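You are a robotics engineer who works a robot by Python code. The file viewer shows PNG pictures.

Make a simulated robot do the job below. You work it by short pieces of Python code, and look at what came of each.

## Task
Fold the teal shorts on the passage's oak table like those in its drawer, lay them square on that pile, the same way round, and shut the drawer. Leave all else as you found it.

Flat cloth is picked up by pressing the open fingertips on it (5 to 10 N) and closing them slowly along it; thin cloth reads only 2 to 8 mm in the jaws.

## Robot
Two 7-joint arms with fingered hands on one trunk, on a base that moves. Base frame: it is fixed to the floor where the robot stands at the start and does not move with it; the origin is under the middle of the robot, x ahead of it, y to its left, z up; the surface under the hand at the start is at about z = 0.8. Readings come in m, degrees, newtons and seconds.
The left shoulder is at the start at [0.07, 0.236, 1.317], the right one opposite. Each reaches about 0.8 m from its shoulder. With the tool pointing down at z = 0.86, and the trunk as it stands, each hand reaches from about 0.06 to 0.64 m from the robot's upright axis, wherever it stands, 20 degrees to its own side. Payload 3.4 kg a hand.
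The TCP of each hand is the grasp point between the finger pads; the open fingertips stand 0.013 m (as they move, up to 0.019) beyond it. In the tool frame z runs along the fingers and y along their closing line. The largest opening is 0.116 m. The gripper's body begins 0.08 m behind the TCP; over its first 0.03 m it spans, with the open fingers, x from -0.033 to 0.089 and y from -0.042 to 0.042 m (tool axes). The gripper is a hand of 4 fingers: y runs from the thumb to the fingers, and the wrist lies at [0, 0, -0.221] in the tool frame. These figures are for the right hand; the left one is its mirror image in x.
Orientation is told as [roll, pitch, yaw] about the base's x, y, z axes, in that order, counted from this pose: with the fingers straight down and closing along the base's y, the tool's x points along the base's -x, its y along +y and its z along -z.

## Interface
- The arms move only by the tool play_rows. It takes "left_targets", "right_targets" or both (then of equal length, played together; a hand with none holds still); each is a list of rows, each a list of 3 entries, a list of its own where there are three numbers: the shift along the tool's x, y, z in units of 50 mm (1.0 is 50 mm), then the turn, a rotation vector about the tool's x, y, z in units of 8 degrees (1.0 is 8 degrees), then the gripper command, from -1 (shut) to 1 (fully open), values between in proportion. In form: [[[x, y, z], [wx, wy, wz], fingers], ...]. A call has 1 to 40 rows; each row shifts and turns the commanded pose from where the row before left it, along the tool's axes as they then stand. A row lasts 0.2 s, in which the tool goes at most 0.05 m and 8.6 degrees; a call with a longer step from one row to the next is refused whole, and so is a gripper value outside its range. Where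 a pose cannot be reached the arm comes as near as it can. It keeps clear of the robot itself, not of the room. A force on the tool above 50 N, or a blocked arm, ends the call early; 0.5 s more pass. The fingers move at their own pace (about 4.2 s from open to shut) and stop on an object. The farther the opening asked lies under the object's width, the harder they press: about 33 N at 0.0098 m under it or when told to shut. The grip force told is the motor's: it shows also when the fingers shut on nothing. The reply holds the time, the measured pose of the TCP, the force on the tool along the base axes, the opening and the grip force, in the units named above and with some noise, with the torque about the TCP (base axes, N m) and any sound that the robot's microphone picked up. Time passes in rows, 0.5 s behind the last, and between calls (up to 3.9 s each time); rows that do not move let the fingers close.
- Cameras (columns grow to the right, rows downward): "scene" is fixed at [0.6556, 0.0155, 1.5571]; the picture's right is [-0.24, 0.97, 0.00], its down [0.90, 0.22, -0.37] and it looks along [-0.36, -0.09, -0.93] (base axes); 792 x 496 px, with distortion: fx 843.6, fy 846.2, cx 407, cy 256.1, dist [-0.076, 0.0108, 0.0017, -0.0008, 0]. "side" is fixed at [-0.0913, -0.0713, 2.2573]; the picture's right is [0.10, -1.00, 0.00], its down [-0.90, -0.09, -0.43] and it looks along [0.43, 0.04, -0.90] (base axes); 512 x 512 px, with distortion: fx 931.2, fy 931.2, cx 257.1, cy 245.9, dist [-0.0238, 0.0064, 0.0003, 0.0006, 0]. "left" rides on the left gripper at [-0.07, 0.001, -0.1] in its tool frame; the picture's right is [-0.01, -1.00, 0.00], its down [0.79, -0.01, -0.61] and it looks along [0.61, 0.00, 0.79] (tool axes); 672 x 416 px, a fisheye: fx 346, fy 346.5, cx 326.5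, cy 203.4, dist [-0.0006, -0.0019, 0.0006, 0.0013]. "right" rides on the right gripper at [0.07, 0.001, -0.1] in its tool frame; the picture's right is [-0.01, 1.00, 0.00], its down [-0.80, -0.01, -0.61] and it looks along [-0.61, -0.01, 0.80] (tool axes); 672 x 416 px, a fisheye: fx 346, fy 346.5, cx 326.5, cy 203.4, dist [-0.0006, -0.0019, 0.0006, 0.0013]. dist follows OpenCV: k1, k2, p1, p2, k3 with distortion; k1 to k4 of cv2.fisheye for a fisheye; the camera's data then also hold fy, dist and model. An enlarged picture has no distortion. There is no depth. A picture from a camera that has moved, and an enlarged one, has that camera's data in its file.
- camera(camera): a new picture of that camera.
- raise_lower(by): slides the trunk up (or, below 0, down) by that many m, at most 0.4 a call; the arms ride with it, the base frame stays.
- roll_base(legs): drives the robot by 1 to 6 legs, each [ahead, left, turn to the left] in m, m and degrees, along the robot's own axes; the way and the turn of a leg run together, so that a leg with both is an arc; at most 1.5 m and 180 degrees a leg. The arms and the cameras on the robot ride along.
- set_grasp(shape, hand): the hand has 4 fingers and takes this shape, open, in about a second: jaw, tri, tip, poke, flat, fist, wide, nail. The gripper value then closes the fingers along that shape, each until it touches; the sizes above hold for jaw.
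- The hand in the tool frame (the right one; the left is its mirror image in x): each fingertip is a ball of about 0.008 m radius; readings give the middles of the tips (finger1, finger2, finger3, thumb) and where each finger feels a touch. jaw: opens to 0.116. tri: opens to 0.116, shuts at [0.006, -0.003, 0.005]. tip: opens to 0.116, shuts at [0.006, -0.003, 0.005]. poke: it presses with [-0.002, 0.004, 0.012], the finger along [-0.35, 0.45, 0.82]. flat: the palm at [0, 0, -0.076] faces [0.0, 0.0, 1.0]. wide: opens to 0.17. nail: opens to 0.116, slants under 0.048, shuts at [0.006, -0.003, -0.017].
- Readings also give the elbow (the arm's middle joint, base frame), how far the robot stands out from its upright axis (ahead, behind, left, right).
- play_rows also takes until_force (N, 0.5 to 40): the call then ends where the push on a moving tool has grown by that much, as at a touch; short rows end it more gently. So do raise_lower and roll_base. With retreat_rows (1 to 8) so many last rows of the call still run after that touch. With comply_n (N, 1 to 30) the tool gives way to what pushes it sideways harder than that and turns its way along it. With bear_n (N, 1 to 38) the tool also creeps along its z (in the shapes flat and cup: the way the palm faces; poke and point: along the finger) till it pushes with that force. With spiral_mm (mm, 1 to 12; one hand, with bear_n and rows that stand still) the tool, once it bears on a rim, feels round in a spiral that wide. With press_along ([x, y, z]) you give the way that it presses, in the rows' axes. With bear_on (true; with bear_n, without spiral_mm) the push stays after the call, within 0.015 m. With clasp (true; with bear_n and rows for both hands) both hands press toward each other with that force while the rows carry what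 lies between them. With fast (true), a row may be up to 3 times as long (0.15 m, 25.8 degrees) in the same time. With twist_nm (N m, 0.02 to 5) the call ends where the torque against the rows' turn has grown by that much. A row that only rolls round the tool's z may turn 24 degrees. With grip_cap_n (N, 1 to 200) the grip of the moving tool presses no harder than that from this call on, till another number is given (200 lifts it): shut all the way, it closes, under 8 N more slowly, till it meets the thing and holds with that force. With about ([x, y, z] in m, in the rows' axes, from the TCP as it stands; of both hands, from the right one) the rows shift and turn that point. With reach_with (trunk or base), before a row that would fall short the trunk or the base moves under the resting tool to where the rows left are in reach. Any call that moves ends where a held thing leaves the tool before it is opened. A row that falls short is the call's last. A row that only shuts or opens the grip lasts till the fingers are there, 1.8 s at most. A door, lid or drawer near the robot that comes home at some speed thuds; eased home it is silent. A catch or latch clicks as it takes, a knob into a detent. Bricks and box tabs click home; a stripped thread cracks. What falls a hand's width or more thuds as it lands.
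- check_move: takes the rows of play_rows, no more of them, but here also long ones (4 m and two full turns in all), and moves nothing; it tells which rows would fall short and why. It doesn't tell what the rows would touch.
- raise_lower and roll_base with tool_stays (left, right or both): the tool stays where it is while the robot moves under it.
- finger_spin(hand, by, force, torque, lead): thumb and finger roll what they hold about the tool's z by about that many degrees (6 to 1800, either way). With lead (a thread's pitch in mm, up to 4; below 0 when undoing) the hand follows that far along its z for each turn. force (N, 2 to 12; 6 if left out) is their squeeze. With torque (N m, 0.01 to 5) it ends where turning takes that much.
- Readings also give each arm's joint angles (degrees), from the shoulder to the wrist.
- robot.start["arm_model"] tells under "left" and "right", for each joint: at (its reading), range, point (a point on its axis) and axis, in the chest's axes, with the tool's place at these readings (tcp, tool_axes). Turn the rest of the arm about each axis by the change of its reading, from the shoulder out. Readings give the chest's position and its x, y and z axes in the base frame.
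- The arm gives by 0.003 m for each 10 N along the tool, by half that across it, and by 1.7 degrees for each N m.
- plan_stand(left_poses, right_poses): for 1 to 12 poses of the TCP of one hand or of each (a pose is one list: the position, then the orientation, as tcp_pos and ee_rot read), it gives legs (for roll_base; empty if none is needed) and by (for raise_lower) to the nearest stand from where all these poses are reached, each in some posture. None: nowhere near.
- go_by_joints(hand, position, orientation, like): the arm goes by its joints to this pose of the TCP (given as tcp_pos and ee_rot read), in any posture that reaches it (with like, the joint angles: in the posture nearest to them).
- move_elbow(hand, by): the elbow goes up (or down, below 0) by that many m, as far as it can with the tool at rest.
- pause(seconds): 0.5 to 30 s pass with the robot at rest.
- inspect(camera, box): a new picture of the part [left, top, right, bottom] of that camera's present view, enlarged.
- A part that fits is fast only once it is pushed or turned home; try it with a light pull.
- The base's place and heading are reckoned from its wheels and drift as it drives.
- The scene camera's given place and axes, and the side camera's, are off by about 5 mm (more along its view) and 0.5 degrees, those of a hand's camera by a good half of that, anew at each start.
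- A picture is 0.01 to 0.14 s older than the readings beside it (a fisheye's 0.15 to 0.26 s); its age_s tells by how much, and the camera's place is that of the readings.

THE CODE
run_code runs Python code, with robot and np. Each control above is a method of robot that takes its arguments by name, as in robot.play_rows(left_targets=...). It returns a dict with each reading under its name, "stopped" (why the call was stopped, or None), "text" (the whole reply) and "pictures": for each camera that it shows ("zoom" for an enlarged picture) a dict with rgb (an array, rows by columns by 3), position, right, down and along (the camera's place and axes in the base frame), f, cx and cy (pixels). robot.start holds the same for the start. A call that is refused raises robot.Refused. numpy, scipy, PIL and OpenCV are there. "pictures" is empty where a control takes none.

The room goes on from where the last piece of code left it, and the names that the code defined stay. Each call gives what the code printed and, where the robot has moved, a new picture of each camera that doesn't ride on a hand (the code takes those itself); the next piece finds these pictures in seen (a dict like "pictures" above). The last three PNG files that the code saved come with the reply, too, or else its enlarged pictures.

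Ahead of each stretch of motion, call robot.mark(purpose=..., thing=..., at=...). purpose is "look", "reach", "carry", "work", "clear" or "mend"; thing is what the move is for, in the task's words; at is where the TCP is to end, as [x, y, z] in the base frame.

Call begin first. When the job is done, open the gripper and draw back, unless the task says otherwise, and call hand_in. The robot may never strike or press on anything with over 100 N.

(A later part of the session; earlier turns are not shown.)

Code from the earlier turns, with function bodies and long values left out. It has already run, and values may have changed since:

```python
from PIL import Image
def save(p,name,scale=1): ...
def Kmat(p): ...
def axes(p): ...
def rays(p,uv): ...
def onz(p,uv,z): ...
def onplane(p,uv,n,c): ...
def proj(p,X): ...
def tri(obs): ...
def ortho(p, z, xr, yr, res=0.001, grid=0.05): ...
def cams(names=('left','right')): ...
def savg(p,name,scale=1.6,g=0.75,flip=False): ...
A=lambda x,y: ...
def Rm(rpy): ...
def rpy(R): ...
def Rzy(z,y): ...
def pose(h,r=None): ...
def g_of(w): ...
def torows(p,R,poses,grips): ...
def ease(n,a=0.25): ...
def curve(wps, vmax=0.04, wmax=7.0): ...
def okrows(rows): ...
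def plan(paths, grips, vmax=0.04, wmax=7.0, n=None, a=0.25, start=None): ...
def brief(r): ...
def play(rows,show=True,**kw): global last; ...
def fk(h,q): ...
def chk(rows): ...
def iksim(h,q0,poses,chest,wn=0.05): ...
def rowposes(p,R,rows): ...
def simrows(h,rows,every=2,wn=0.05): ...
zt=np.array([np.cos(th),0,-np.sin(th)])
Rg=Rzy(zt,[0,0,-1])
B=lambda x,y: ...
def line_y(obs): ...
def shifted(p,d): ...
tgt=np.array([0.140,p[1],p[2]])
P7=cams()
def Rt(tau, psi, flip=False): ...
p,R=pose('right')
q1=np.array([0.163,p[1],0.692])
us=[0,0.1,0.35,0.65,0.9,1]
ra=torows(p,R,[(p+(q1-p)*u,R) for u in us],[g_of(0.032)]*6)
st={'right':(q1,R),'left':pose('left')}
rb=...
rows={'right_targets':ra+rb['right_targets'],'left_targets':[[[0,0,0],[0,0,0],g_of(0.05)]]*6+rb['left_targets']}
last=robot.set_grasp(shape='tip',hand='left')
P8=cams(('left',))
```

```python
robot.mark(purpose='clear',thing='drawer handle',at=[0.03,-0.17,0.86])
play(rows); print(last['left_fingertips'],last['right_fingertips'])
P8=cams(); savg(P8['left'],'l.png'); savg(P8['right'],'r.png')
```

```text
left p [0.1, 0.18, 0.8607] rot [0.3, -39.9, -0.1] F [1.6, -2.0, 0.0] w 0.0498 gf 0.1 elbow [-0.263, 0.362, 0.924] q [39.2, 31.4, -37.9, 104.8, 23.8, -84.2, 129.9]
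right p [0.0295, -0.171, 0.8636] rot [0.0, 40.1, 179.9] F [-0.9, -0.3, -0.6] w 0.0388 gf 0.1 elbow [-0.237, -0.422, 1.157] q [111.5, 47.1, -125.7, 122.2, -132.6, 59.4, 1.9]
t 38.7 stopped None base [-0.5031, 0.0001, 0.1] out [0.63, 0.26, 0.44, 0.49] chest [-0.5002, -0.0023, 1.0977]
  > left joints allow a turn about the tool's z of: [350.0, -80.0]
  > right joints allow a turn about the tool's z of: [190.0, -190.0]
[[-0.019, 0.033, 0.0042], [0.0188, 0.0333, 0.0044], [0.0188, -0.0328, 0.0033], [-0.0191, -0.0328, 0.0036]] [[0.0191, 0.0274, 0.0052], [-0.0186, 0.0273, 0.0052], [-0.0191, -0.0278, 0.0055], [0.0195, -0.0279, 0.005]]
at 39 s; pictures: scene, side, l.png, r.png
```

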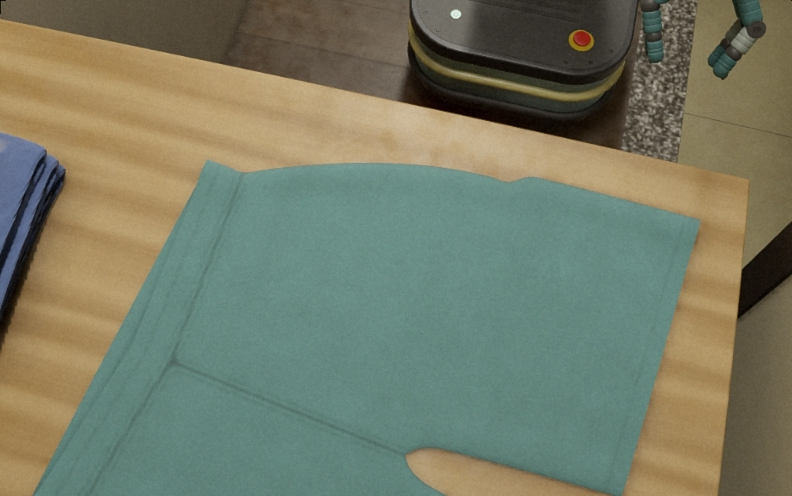

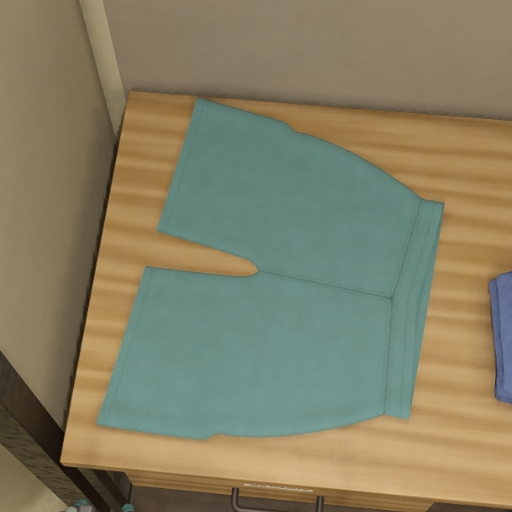

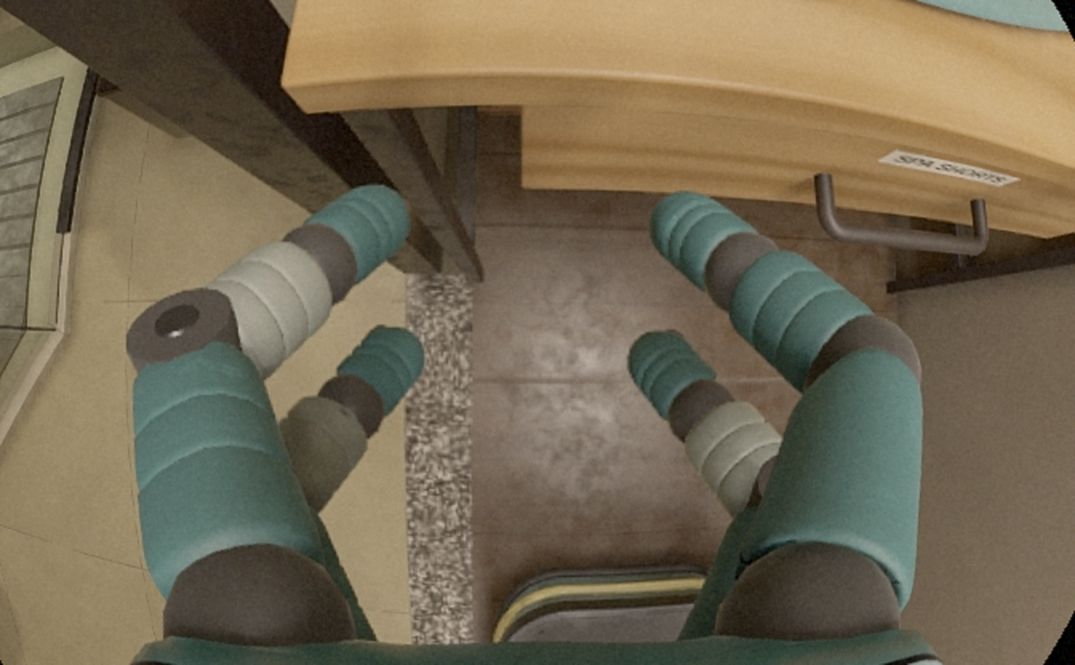

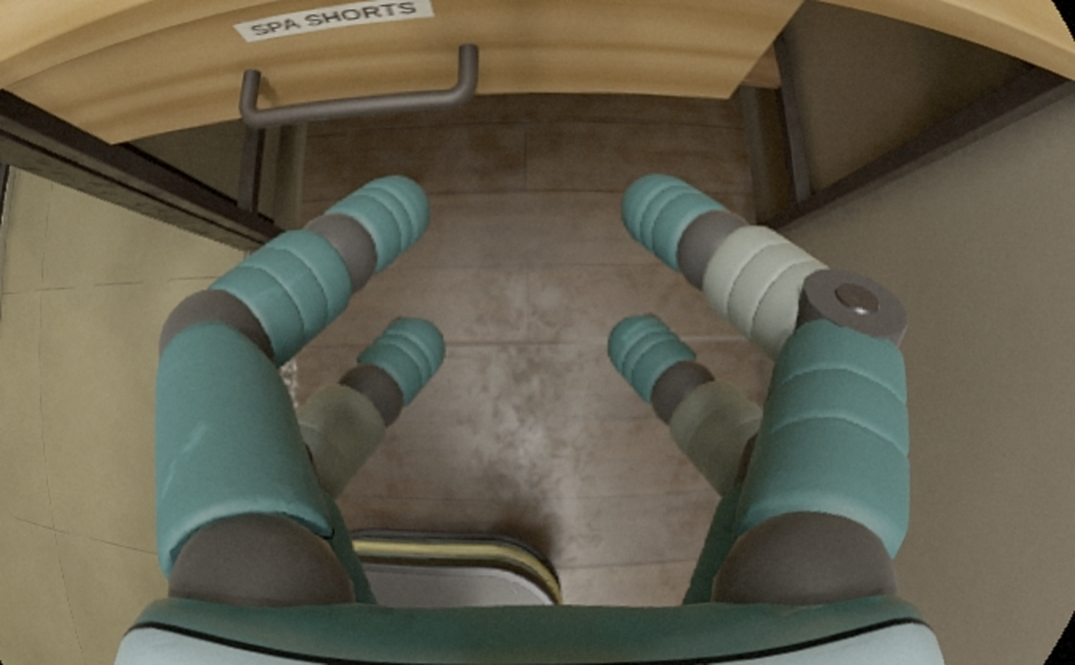

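```python
robot.mark(purpose='reach',thing='far leg of the teal shorts',at=[0.873,0.097,0.835])
last=robot.set_grasp(shape='jaw',hand='left')
last=robot.raise_lower(by=0.08)
rows=plan({'left':[(np.array([0.245,0.20,0.93]),Rt(50,0))],'right':[(np.array([0.15,-0.17,0.92]),Rt(50,0,True))]},{'left':g_of(0.045),'right':g_of(0.045)},vmax=0.03)
c=chk(rows); print(c)
if 'every row' in c: play(rows)
```

```text
every row is in reach
left p [0.2445, 0.2005, 0.9316] rot [-0.1, -49.9, 0.2] F [2.0, -1.2, -0.9] w 0.0428 gf 0.1 elbow [-0.21, 0.309, 1.035] q [52.8, 19.5, -39.8, 65.5, 20.1, -56.5, 119.6]
right p [0.1494, -0.1688, 0.9211] rot [-0.1, 49.9, -179.8] F [-1.5, -0.5, -0.5] w 0.0432 gf 0.1 elbow [-0.197, -0.377, 1.206] q [100.7, 35.6, -124.0, 95.9, -143.6, 47.0, 3.6]
t 43.0 stopped None base [-0.5031, 0.0001, 0.1] out [0.78, 0.26, 0.38, 0.45] chest [-0.4993, -0.0021, 1.1774]
  > left joints allow a turn about the tool's z of: [340.0, -90.0]
  > right joints allow a turn about the tool's z of: [210.0, -190.0]
at 43 s; pictures: scene, side
```

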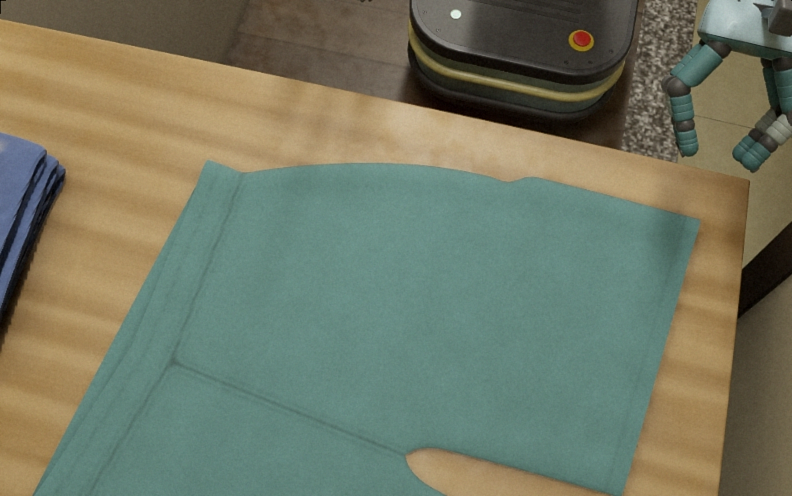

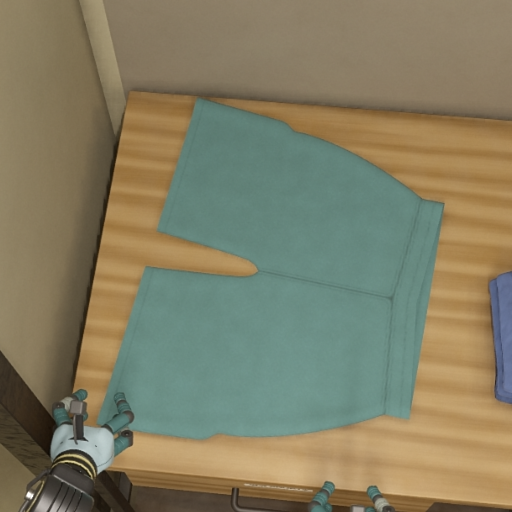

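```python
robot.mark(purpose='reach',thing='far leg of the teal shorts',at=[0.70,0.05,0.93])
last=robot.roll_base(legs=[[0.2,-0.02,-7.1],[0.245,0,0]]); brief(last)
P9=cams(); savg(P9['left'],'l.png'); savg(P9['right'],'r.png')
```

```text
left p [0.7087, 0.0426, 0.93] rot [-0.1, -49.8, -6.9] F [1.8, -1.7, -0.1] w 0.0446 gf 0.0 elbow [0.268, 0.208, 1.035] q [52.5, 19.7, -39.8, 66.3, 20.0, -56.8, 119.8]
right p [0.5686, -0.3121, 0.9198] rot [-0.1, 49.8, 173.1] F [-1.3, -0.1, -1.3] w 0.0432 gf 0.1 elbow [0.196, -0.477, 1.206] q [100.9, 35.9, -124.0, 96.5, -143.8, 47.2, 3.8]
t 46.4 stopped None base [-0.0606, -0.068, -6.9] out [0.78, 0.26, 0.39, 0.45] chest [-0.0522, -0.0669, 1.1774]
at 46 s; pictures: scene, side, l.png, r.png
```

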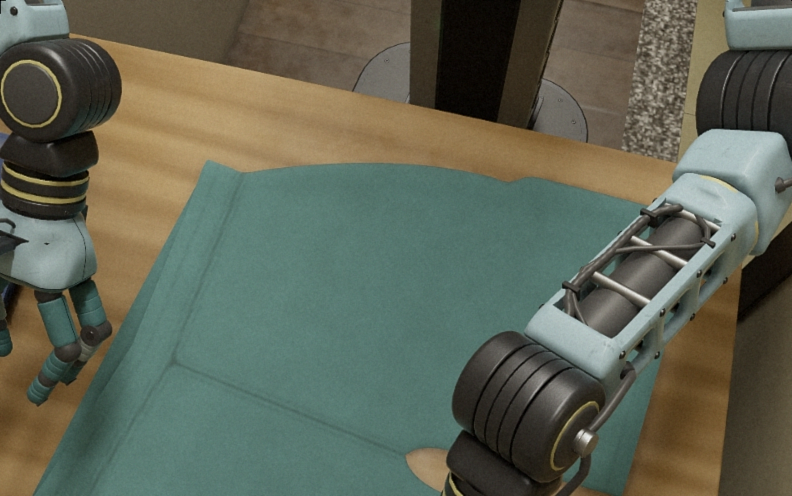

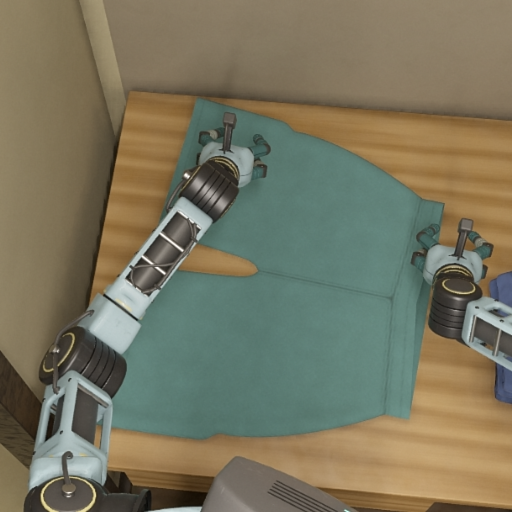

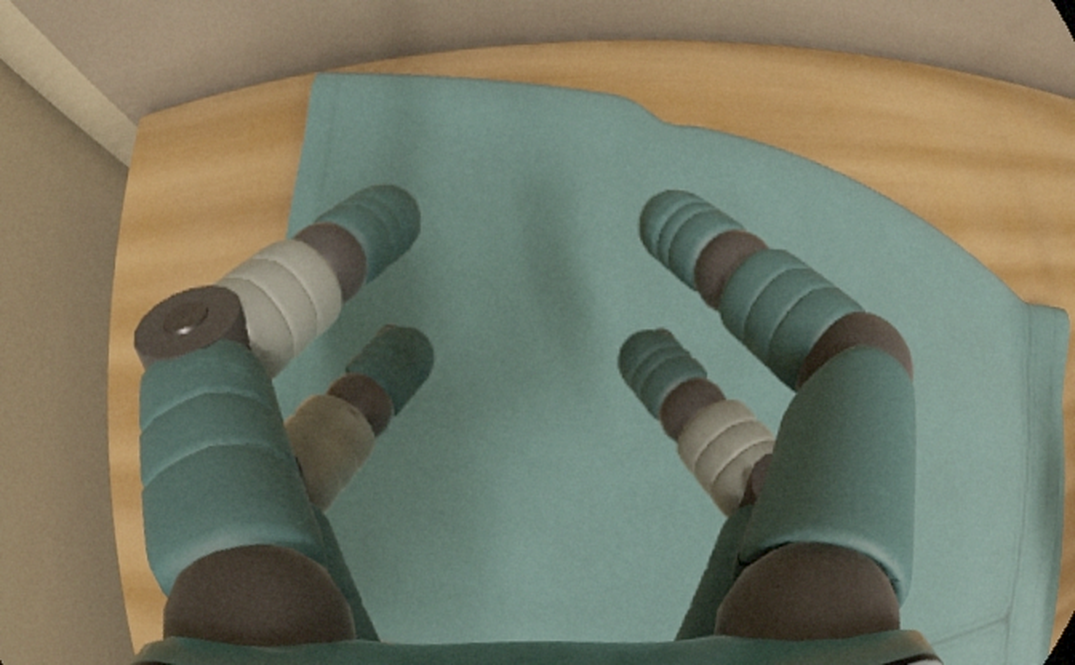

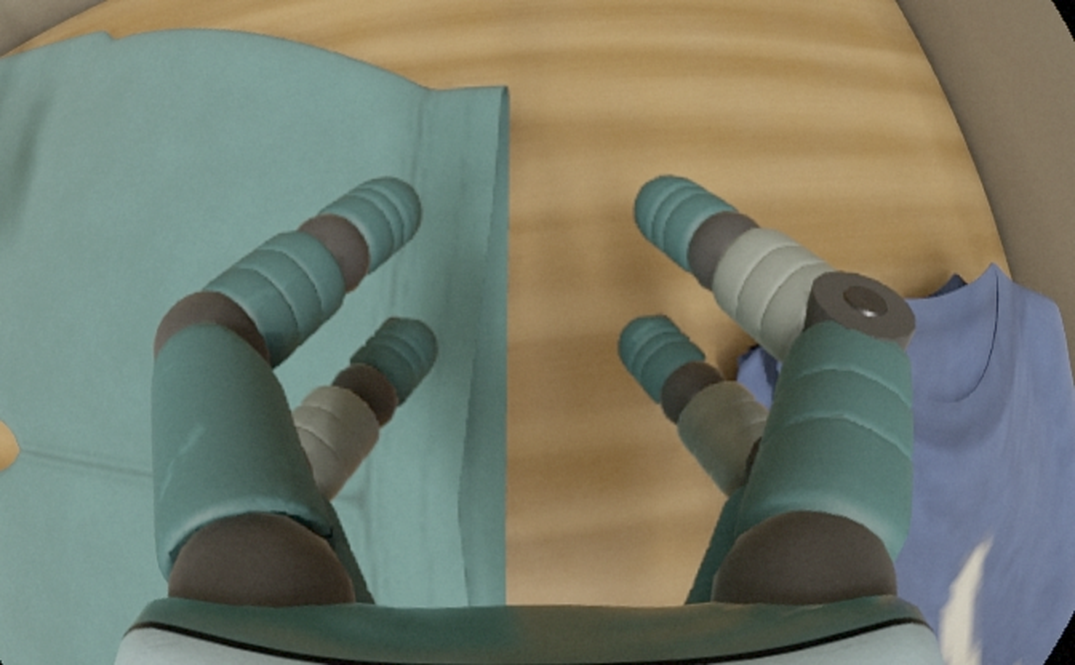

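```python
robot.mark(purpose='reach',thing='far leg of the teal shorts',at=[0.84,0.03,0.93])
last=robot.roll_base(legs=[[0.135,0.0,0]]); brief(last)
P10=cams(); savg(P10['left'],'l.png'); savg(P10['right'],'r.png')
print(onz(P9['left'],[B(316,73),B(667,123),B(1066,309),B(140,118),B(600,41)],0.808))
print(onz(P9['right'],[B(507,86),B(110,38),B(20,451)],0.808))
print(tri([(P9['left'],B(1066,309)),(P9['right'],B(507,86))]),tri([(P9['left'],B(667,123)),(P9['right'],B(113,39))]))
```

```text
left p [0.8424, 0.0257, 0.931] rot [-0.1, -49.9, -6.9] F [2.3, -1.5, -0.5] w 0.0446 gf 0.0 elbow [0.404, 0.189, 1.035] q [52.8, 19.4, -39.8, 65.4, 20.0, -56.4, 119.6]
right p [0.7023, -0.3291, 0.9209] rot [-0.1, 49.9, 173.0] F [-1.4, -0.2, -0.4] w 0.0432 gf 0.1 elbow [0.332, -0.493, 1.206] q [100.7, 35.6, -124.0, 95.9, -143.6, 46.9, 3.6]
t 48.8 stopped None base [0.0752, -0.0801, -6.8] out [0.78, 0.26, 0.38, 0.45] chest [0.0792, -0.0831, 1.1774]
[[ 0.8882  0.1361  0.808 ]
 [ 0.8287 -0.0502  0.808 ]
 [ 0.6991 -0.3368  0.808 ]
 [ 0.8893  0.2596  0.808 ]
 [ 0.8872 -0.0249  0.808 ]]
[[ 0.7109 -0.3204  0.808 ]
 [ 0.8359 -0.044   0.808 ]
 [ 0.5509 -0.015   0.808 ]]
(array([ 0.6994, -0.3191,  0.8205]), [0.0017, 0.0017]) (array([ 0.8292, -0.0502,  0.8096]), [0.0013, 0.0013])
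at 49 s; pictures: scene, side, l.png, r.png
```

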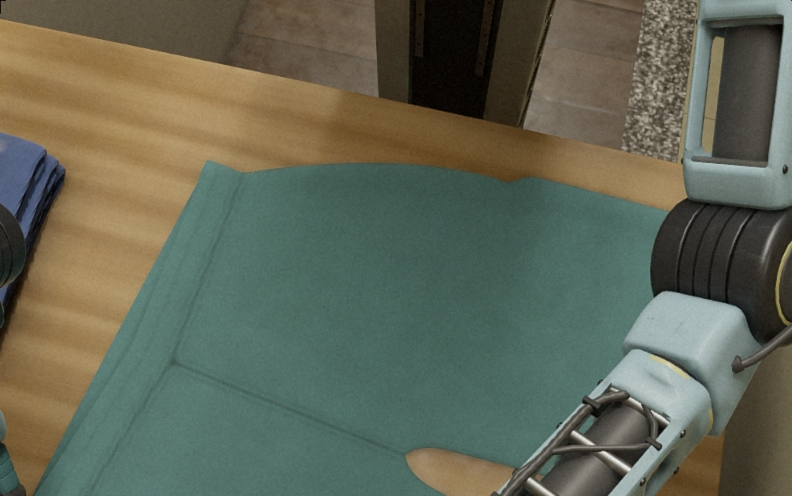

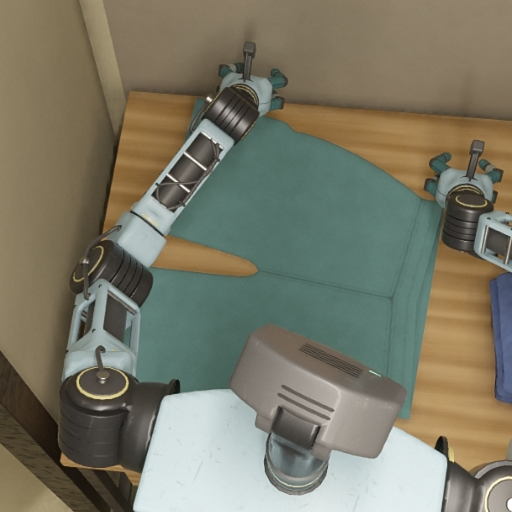

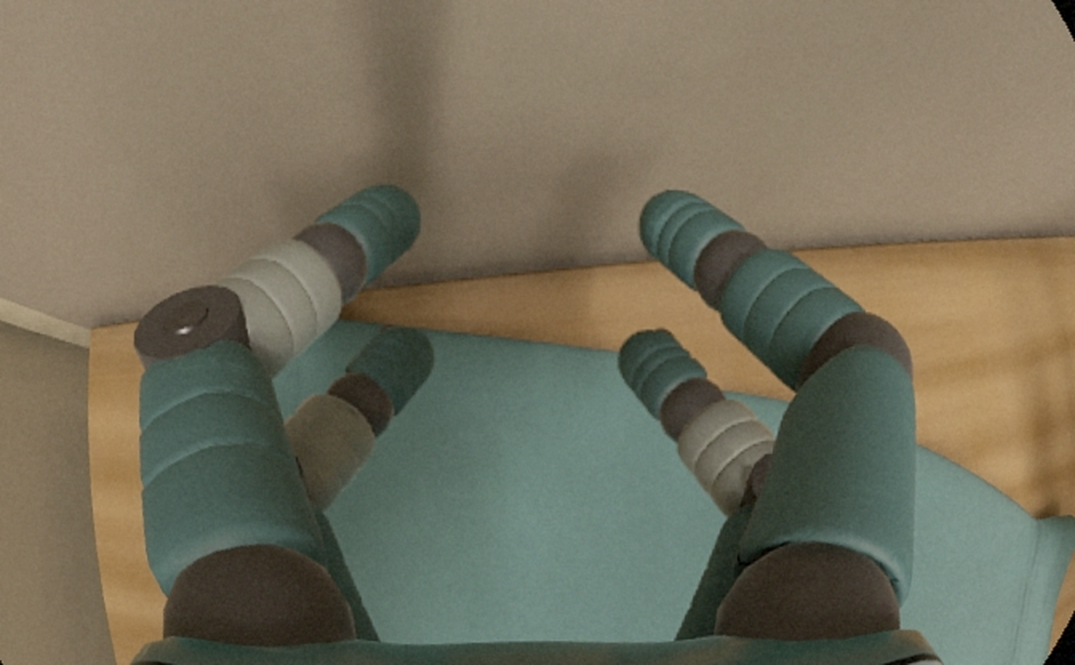

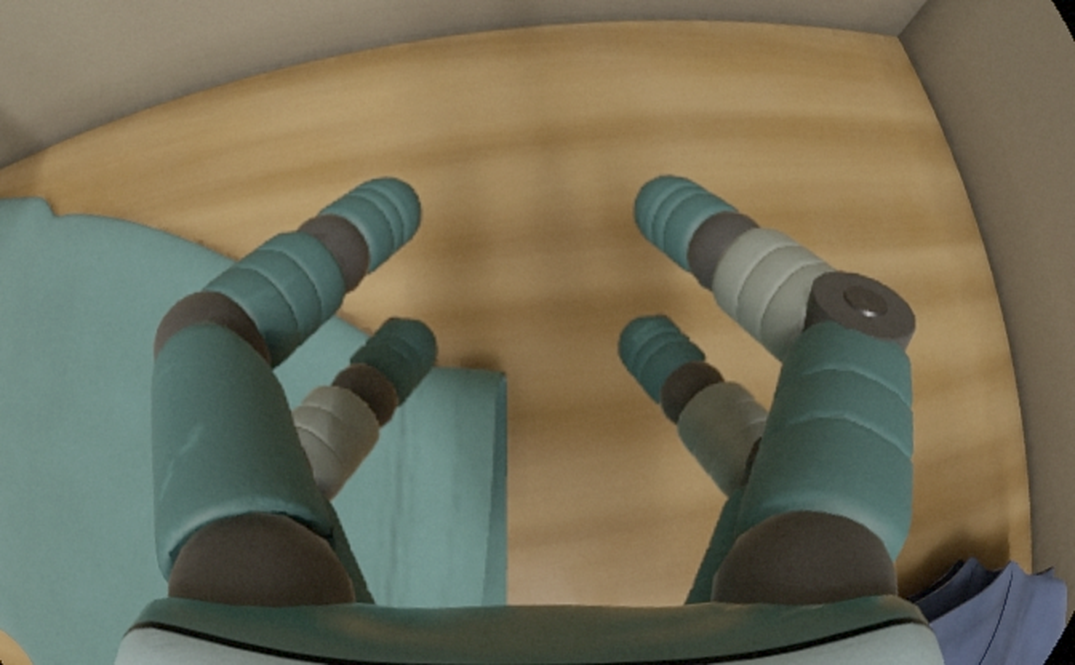

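```python
print('waist corner',tri([(P9['right'],B(507,86)),(P10['right'],B(506,372))]),onz(P10['right'],[B(506,372)],0.808))
print('notch R',tri([(P9['right'],B(113,39)),(P10['right'],B(55,214))]))
print('table corner R',onz(P10['right'],[B(899,37),B(540,25),B(50,150)],0.805))
print('table corner L',tri([(P9['left'],B(140,118)),(P10['left'],B(91,328))]))
print('back edge',onz(P10['left'],[B(91,328),B(380,290),B(560,269),B(900,242)],0.805), line_y([(P9['left'],B(430,56)),(P10['left'],B(430,284))]))
print('outer seam',onz(P10['left'],[B(345,320),B(450,333),B(610,351)],0.808))
print('hem edge',onz(P9['left'],[B(316,73),B(303,150),B(290,230)],0.808))
print('waist edge',onz(P10['right'],[B(506,372),B(506,600),B(440,367),B(365,335)],0.808))
Image.fromarray(np.hstack([ortho(P9['left'],0.808,(0.6,0.95),(-0.1,0.3),0.0007),ortho(P10['left'],0.808,(0.6,0.95),(-0.1,0.3),0.0007)])).save('a.png')
Image.fromarray(np.hstack([ortho(P9['right'],0.808,(0.5,0.85),(-0.45,-0.05),0.0007),ortho(P10['right'],0.808,(0.5,0.85),(-0.45,-0.05),0.0007)])).save('b.png')
```

```text
waist corner (array([ 0.7015, -0.3202,  0.8203]), [0.0005, 0.0005]) [[ 0.7032 -0.3204  0.808 ]]
notch R (array([ 0.8273, -0.0534,  0.812 ]), [0.0006, 0.0006])
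table corner R [[ 0.8896 -0.6095  0.805 ]
 [ 0.8901 -0.3607  0.805 ]
 [ 0.8862 -0.0239  0.805 ]]
table corner L (array([0.8911, 0.2615, 0.8061]), [0.0001, 0.0001])
back edge [[ 0.8915  0.2627  0.805 ]
 [ 0.8895  0.0841  0.805 ]
 [ 0.8897 -0.0002  0.805 ]
 [ 0.8889 -0.1983  0.805 ]] (array([0.8896, 0.8045]), array([0., 0.]))
outer seam [[ 0.8763  0.101   0.808 ]
 [ 0.8647  0.0526  0.808 ]
 [ 0.8485 -0.0171  0.808 ]]
hem edge [[0.8882 0.1361 0.808 ]
 [0.8365 0.1403 0.808 ]
 [0.7911 0.1456 0.808 ]]
waist edge [[ 0.7032 -0.3204  0.808 ]
 [ 0.6076 -0.3084  0.808 ]
 [ 0.7087 -0.293   0.808 ]
 [ 0.7266 -0.2611  0.808 ]]
at 49 s; pictures: a.png, b.png
```

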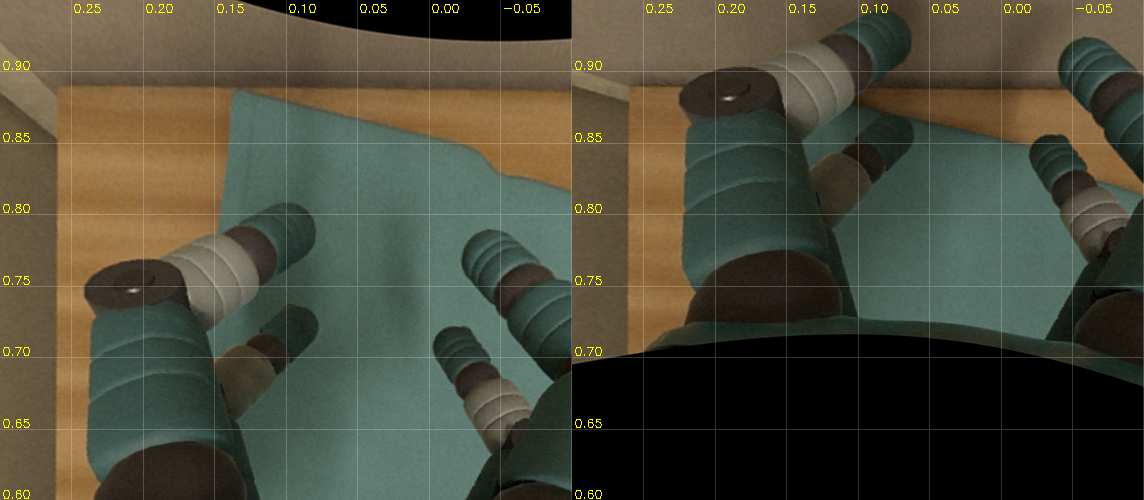

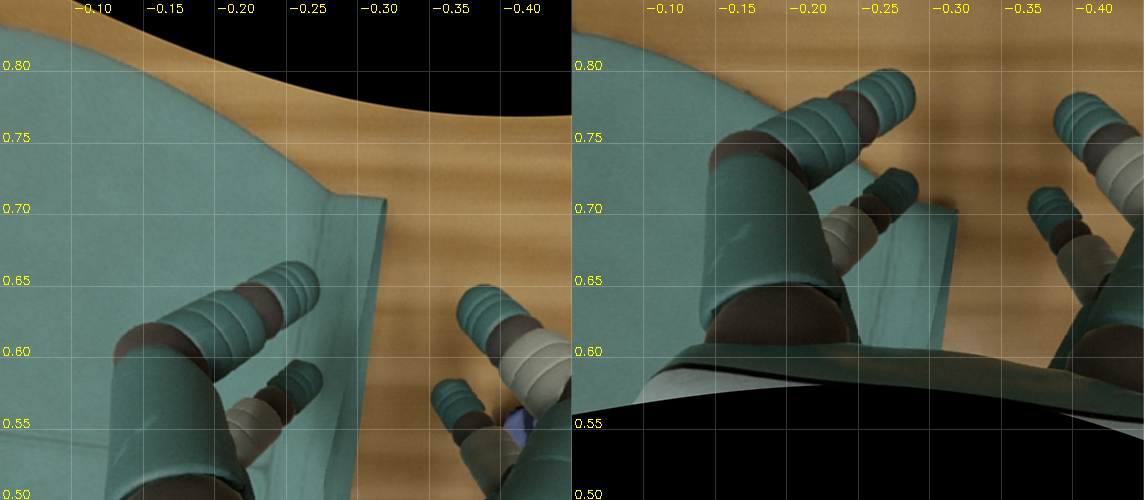

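```python
def tcp_for(ball,R,flip): return np.asarray(ball,float)-R@np.array([-0.019 if flip else 0.019,0,0.005])
def ball_of(h,flip,r=None):
    p,R=pose(h,r); return p+R@np.array([-0.019 if flip else 0.019,0,0.005])
RL=Rt(55,-9); RR=Rt(45,-7,True)
bL=np.array([0.854,0.097,0.816]); bR=np.array([0.6917,-0.278,0.816])
up=np.array([0,0,1.])
tL=tcp_for(bL+0.014*up,RL,False); tR=tcp_for(bR+0.018*up,RR,True)
robot.mark(purpose='reach',thing='far leg of the teal shorts',at=tL.tolist())
rows=plan({'left':[(tL+[-0.006,-0.012,0.04],RL),(tL,RL)],'right':[(tR+[0,-0.008,0.035],RR),(tR,RR)]},{'left':g_of(0.045),'right':g_of(0.045)},vmax=0.02)
c=chk(rows); print(c,tL,tR)
if 'every row' in c:
    play(rows); P11=cams(); savg(P11['left'],'l.png'); savg(P11['right'],'r.png')
```

```text
every row is in reach [0.8607 0.0959 0.8484] [ 0.7015 -0.2792  0.851 ]
left p [0.8611, 0.096, 0.849] rot [0.0, -55.2, -9.0] F [2.8, -2.3, -0.3] w 0.0448 gf 0.1 elbow [0.387, 0.206, 1.016] q [46.7, 22.4, -37.3, 52.3, 25.1, -32.8, 108.8]
right p [0.7013, -0.2788, 0.8511] rot [0.0, 45.1, 173.1] F [-1.3, -0.7, -0.6] w 0.0432 gf 0.1 elbow [0.362, -0.448, 1.167] q [91.1, 24.6, -122.4, 85.5, -142.3, 47.3, 5.4]
t 51.5 stopped None base [0.0752, -0.0801, -6.8] out [0.79, 0.26, 0.4, 0.4] chest [0.0791, -0.0825, 1.1774]
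  > left joints allow a turn about the tool's z of: [360.0, -130.0]
  > right joints allow a turn about the tool's z of: [200.0, -190.0]
at 51 s; pictures: scene, side, l.png, r.png
```

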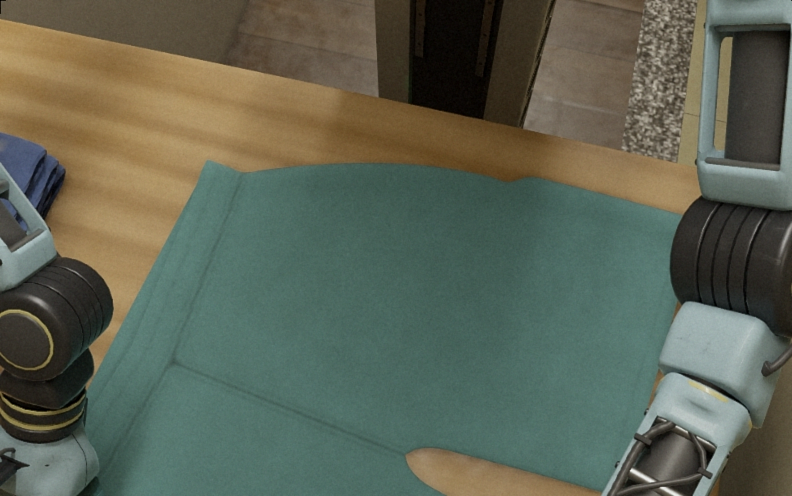

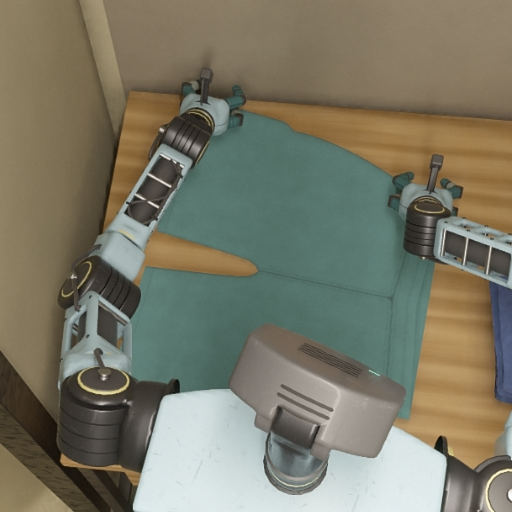

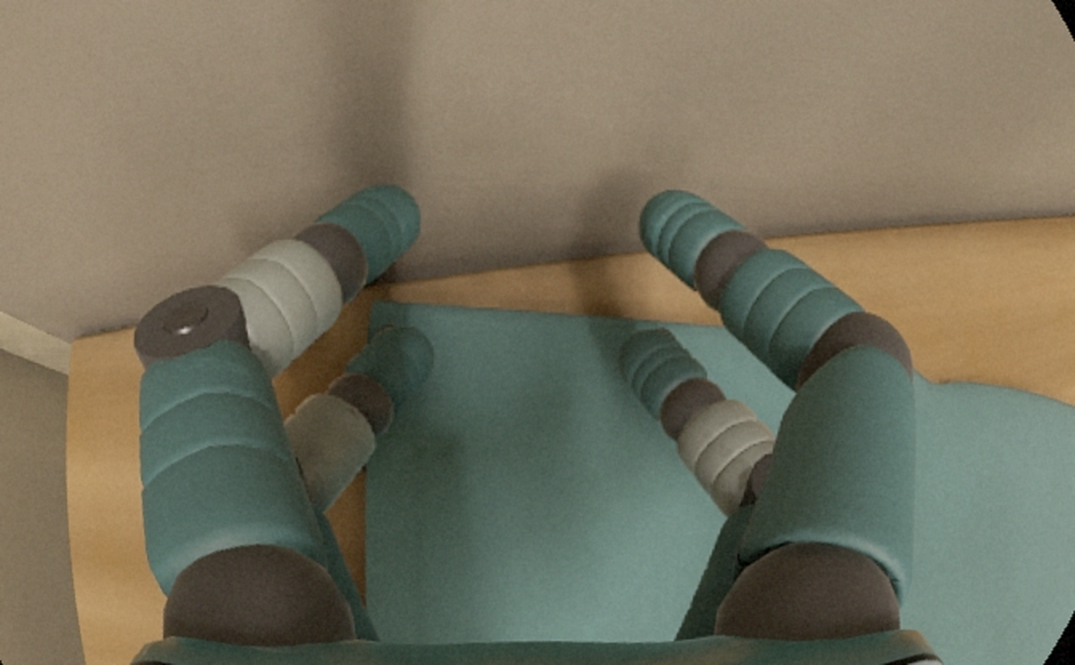

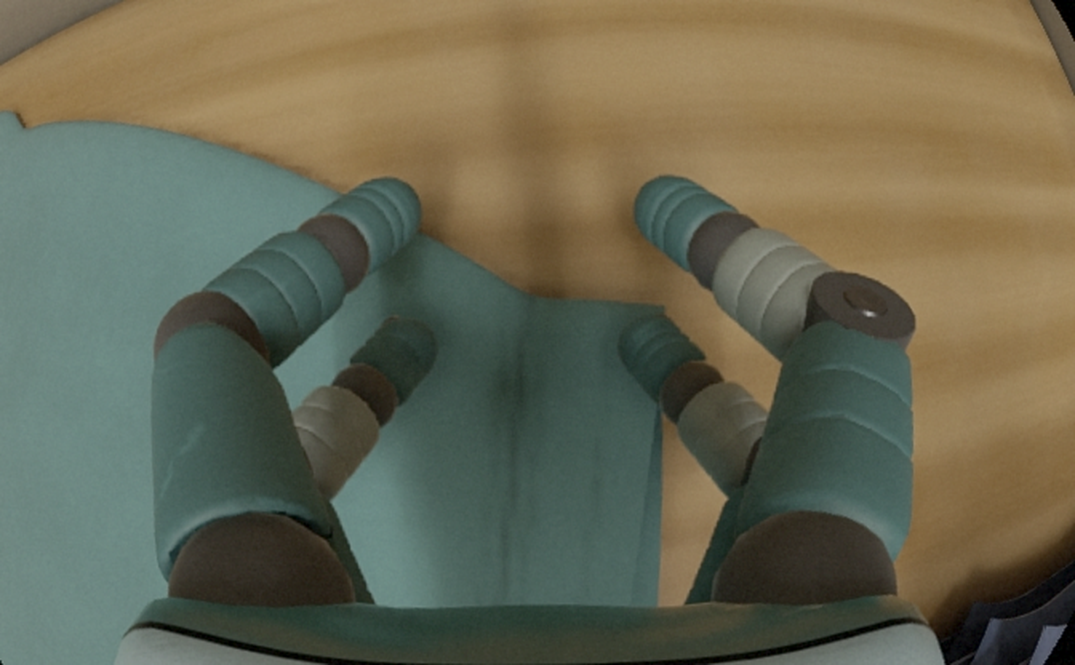

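```python
def touch(h,depth=0.03,f=4,step=0.003):
    p,R=pose(h); n=int(depth/step); g=g_of(last[h+'_width']) if h not in GR else GR[h]
    return play({h+'_targets':torows(p,R,[(p-up*step*(i+1),R) for i in range(n)],[g]*n)},until_force=f)
def pinch(h,w0,shiftdir,frac=0.5,bear=7,n=11,extra=4):
    p,R=pose(h); ws=[w0*(1-(i+1)/n) for i in range(n)]
    ps=[(p+np.asarray(shiftdir)*frac*(w0-max(w,0.003)),R) for w in ws]
    # the hand's shift is one row behind the fingers' command
    ps=[(p,R)]*1+ps[:-1]+[ps[-1]]*extra; gs=[g_of(w0)]*0+[g_of(w) for w in ws]+[-1]*extra
    pre_=[[[0,0,0],[0,0,0],g_of(w0)]]*3
    rows=pre_+torows(p,R,ps,gs)
    return play({h+'_targets':rows},bear_n=bear,press_along=(R.T@-up).tolist())
GR={'left':g_of(0.045),'right':g_of(0.045)}
robot.mark(purpose='reach',thing='hem corner of the teal shorts',at=tcp_for(bL,RL,False).tolist())
touch('left'); print(ball_of('left',False))
```

```text
left p [0.8608, 0.0954, 0.8276] rot [0.0, -55.2, -9.1] F [2.6, -2.0, 0.7] w 0.0448 gf 0.0 elbow [0.388, 0.196, 1.014] q [46.7, 20.3, -37.2, 47.1, 25.0, -28.9, 107.4]
right p [0.7012, -0.2788, 0.8511] rot [0.0, 45.1, 173.1] F [-1.1, -0.3, -0.4] w 0.0432 gf 0.0 elbow [0.362, -0.448, 1.167] q [91.1, 24.6, -122.4, 85.4, -142.3, 47.2, 5.3]
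t 54.1 stopped stopped in row 10 (left hand): the force on the tool changed by as much as was asked; the commanded pose now lies on the row's line, as far along as the tool got base [0.0752, -0.0801, -6.8] out [0.79, 0.26, 0.38, 0.4] chest [0.0786, -0.0827, 1.1774]
  > left joints allow a turn about the tool's z of: [360.0, -190.0]
  > stopped in row 10 (left hand): the force on the tool changed by as much as was asked; the commanded pose now lies on the row's line, as far along as the tool got
[0.8541 0.0965 0.8091]
at 54 s; pictures: scene, side
```

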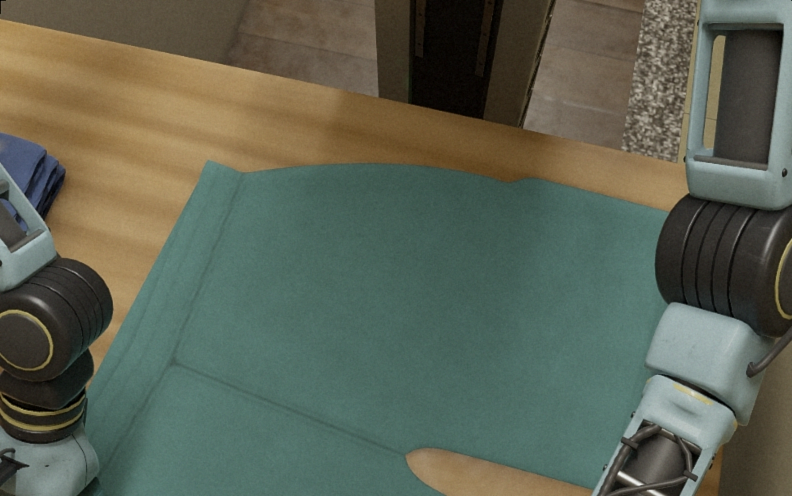

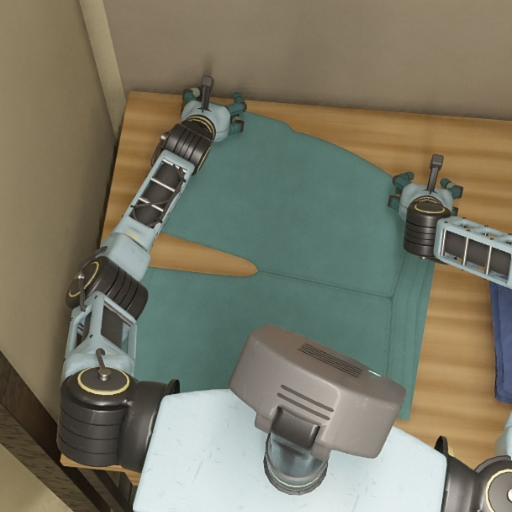

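```python
robot.mark(purpose='work',thing='hem corner of the teal shorts',at=(pose('left')[0]-0.021*RL[:,1]).tolist())
pinch('left',0.045,-RL[:,1]); GR['left']=-1; print(ball_of('left',False),last['left_fingertips'])
P12=cams(('left',)); savg(P12['left'],'l.png')
r=robot.inspect(camera='left',box=[230,130,430,330]); savg(r['pictures']['zoom'],'z.png',1.3,0.7)
```

```text
left p [0.8572, 0.0754, 0.8261] rot [0.3, -55.3, -9.3] F [1.0, -1.9, 5.3] w 0.0 gf 32.5 elbow [0.387, 0.186, 1.01] q [46.1, 18.0, -36.5, 47.6, 20.0, -29.7, 110.7]
right p [0.7008, -0.279, 0.8515] rot [0.0, 45.1, 173.1] F [-0.9, -0.2, -0.2] w 0.0432 gf 0.0 elbow [0.362, -0.448, 1.167] q [91.0, 24.5, -122.4, 85.3, -142.2, 47.2, 5.3]
t 58.0 stopped None base [0.0752, -0.0801, -6.8] out [0.79, 0.26, 0.38, 0.4] chest [0.0775, -0.0828, 1.1774]
  > left_mean force: [1.4, -0.95, 6.7]
  > right_mean force: [-1.17, -0.35, -0.4]
  > left joints allow a turn about the tool's z of: [360.0, -140.0]
[0.8506 0.0765 0.8076] [[-0.019, 0.0042, 0.0058], [0.0197, 0.0111, 0.0014], [0.0194, -0.0047, 0.002], [-0.0186, -0.0042, 0.0049]]
at 58 s; pictures: scene, side, l.png, z.png
```

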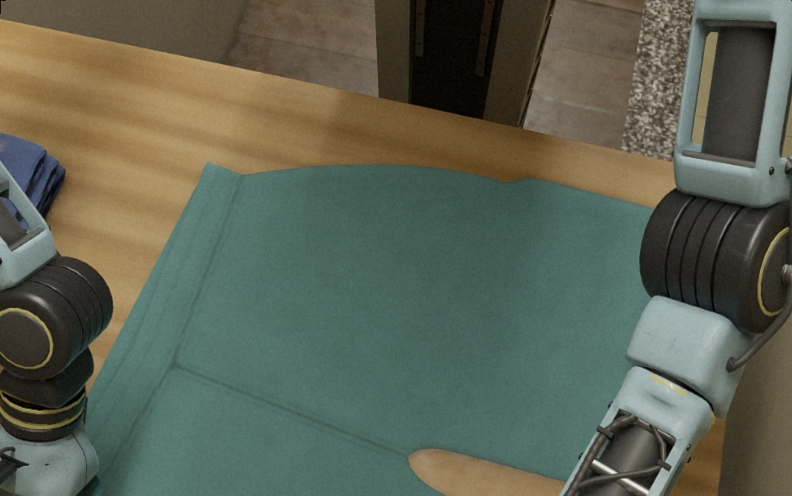

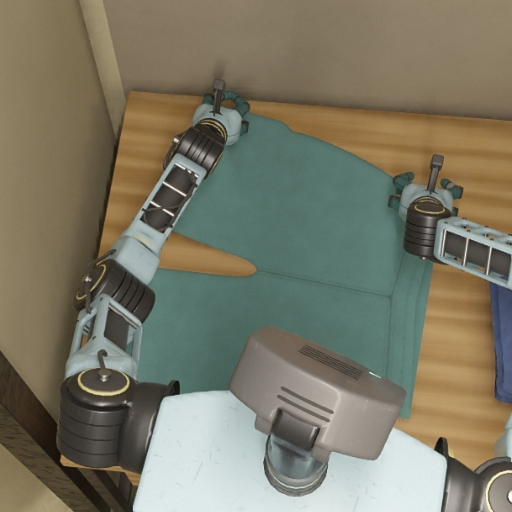

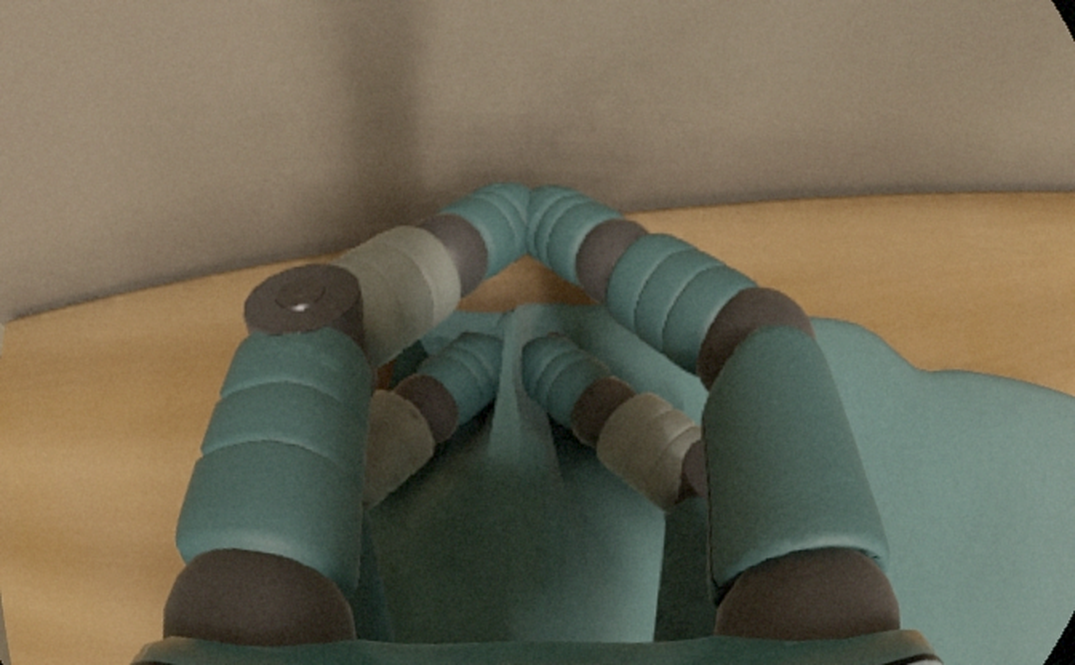

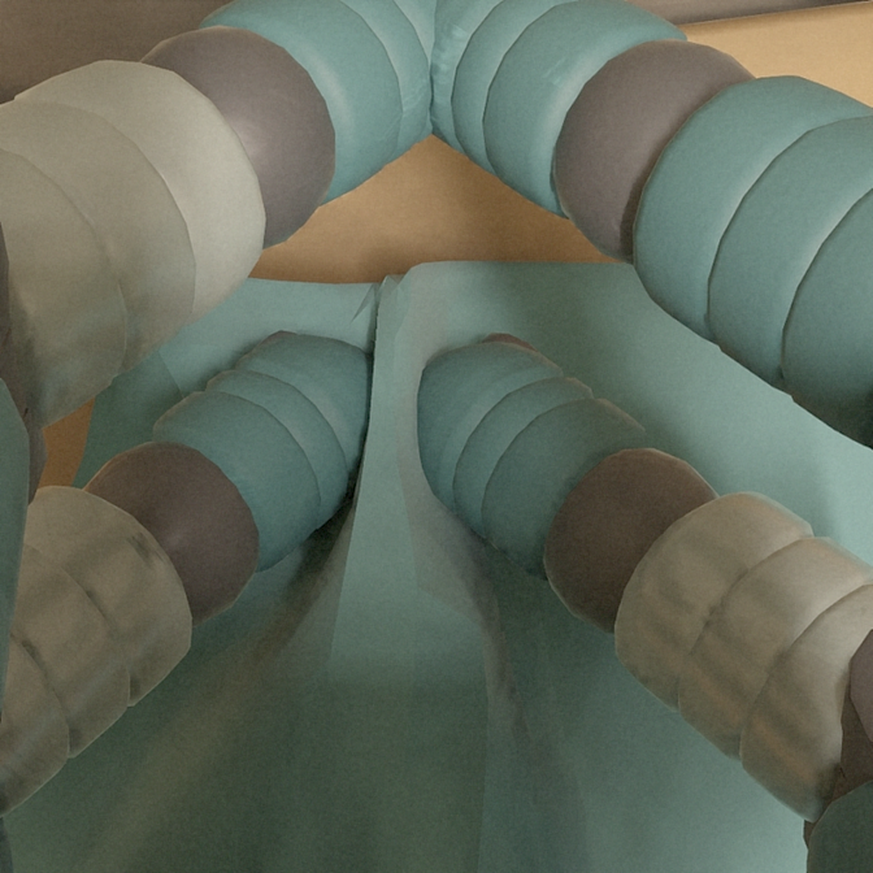

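```python
robot.mark(purpose='work',thing='waist corner of the teal shorts',at=tcp_for(bR+[0,0,-0.007],RR,True).tolist())
p,R=pose('right')
# the garment moved 3 mm with the first pinch: follow it on the way down
n=11; d=np.array([0.003,0.004,0])
play({'right_targets':torows(p,R,[(p-up*0.003*(i+1)+d*min(1,(i+1)/3),R) for i in range(n)],[GR['right']]*n)},until_force=4)
print(ball_of('right',True))
if last['stopped']:
    pinch('right',0.045,-RR[:,1]); GR['right']=-1; print(ball_of('right',True),last['right_fingertips'])
P13=cams(('right',)); savg(P13['right'],'r.png')
r=robot.inspect(camera='right',box=[230,130,430,330]); savg(r['pictures']['zoom'],'z.png',1.3,0.7)
```

```text
left p [0.8571, 0.0751, 0.8265] rot [0.1, -55.2, -9.1] F [1.5, -2.1, 2.3] w 0.0 gf 33.3 elbow [0.387, 0.186, 1.01] q [46.0, 18.0, -36.4, 47.9, 20.1, -29.9, 110.7]
right p [0.7043, -0.2752, 0.8274] rot [0.2, 45.1, 173.3] F [-1.4, -0.7, 2.2] w 0.0436 gf 0.1 elbow [0.365, -0.437, 1.15] q [87.4, 22.2, -122.3, 80.9, -144.4, 45.9, 6.3]
t 60.8 stopped stopped in row 11 (right hand): the force on the tool changed by as much as was asked; the commanded pose now lies on the row's line, as far along as the tool got base [0.0752, -0.0801, -6.8] out [0.79, 0.26, 0.38, 0.39] chest [0.0779, -0.0827, 1.1773]
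  > right joints allow a turn about the tool's z of: [200.0, -200.0]
  > stopped in row 11 (right hand): the force on the tool changed by as much as was asked; the commanded pose now lies on the row's line, as far along as the tool got
[ 0.6945 -0.2741  0.8104]
left p [0.8569, 0.0754, 0.8266] rot [0.0, -55.2, -9.0] F [1.5, -2.1, 2.6] w 0.0 gf 32.7 elbow [0.387, 0.186, 1.01] q [46.2, 17.9, -36.5, 47.6, 20.3, -29.9, 110.5]
right p [0.7062, -0.2541, 0.827] rot [0.0, 45.2, 173.2] F [-0.7, 0.5, 6.1] w 0.0 gf 33.0 elbow [0.371, -0.423, 1.146] q [86.3, 19.1, -121.2, 78.9, -143.8, 47.2, 6.4]
t 64.7 stopped None base [0.0752, -0.0801, -6.8] out [0.79, 0.26, 0.38, 0.38] chest [0.0772, -0.0824, 1.1775]
  > left_mean force: [2.12, -2.31, 2.37]
  > right_mean force: [-1.72, 0.12, 6.61]
  > right joints allow a turn about the tool's z of: [200.0, -200.0]
[ 0.6964 -0.2529  0.81  ] [[0.0193, 0.0067, 0.0068], [-0.0189, 0.014, 0.0032], [-0.0192, -0.0017, 0.004], [0.0189, -0.0021, 0.0047]]
at 66 s; pictures: scene, side, r.png, z.png
```

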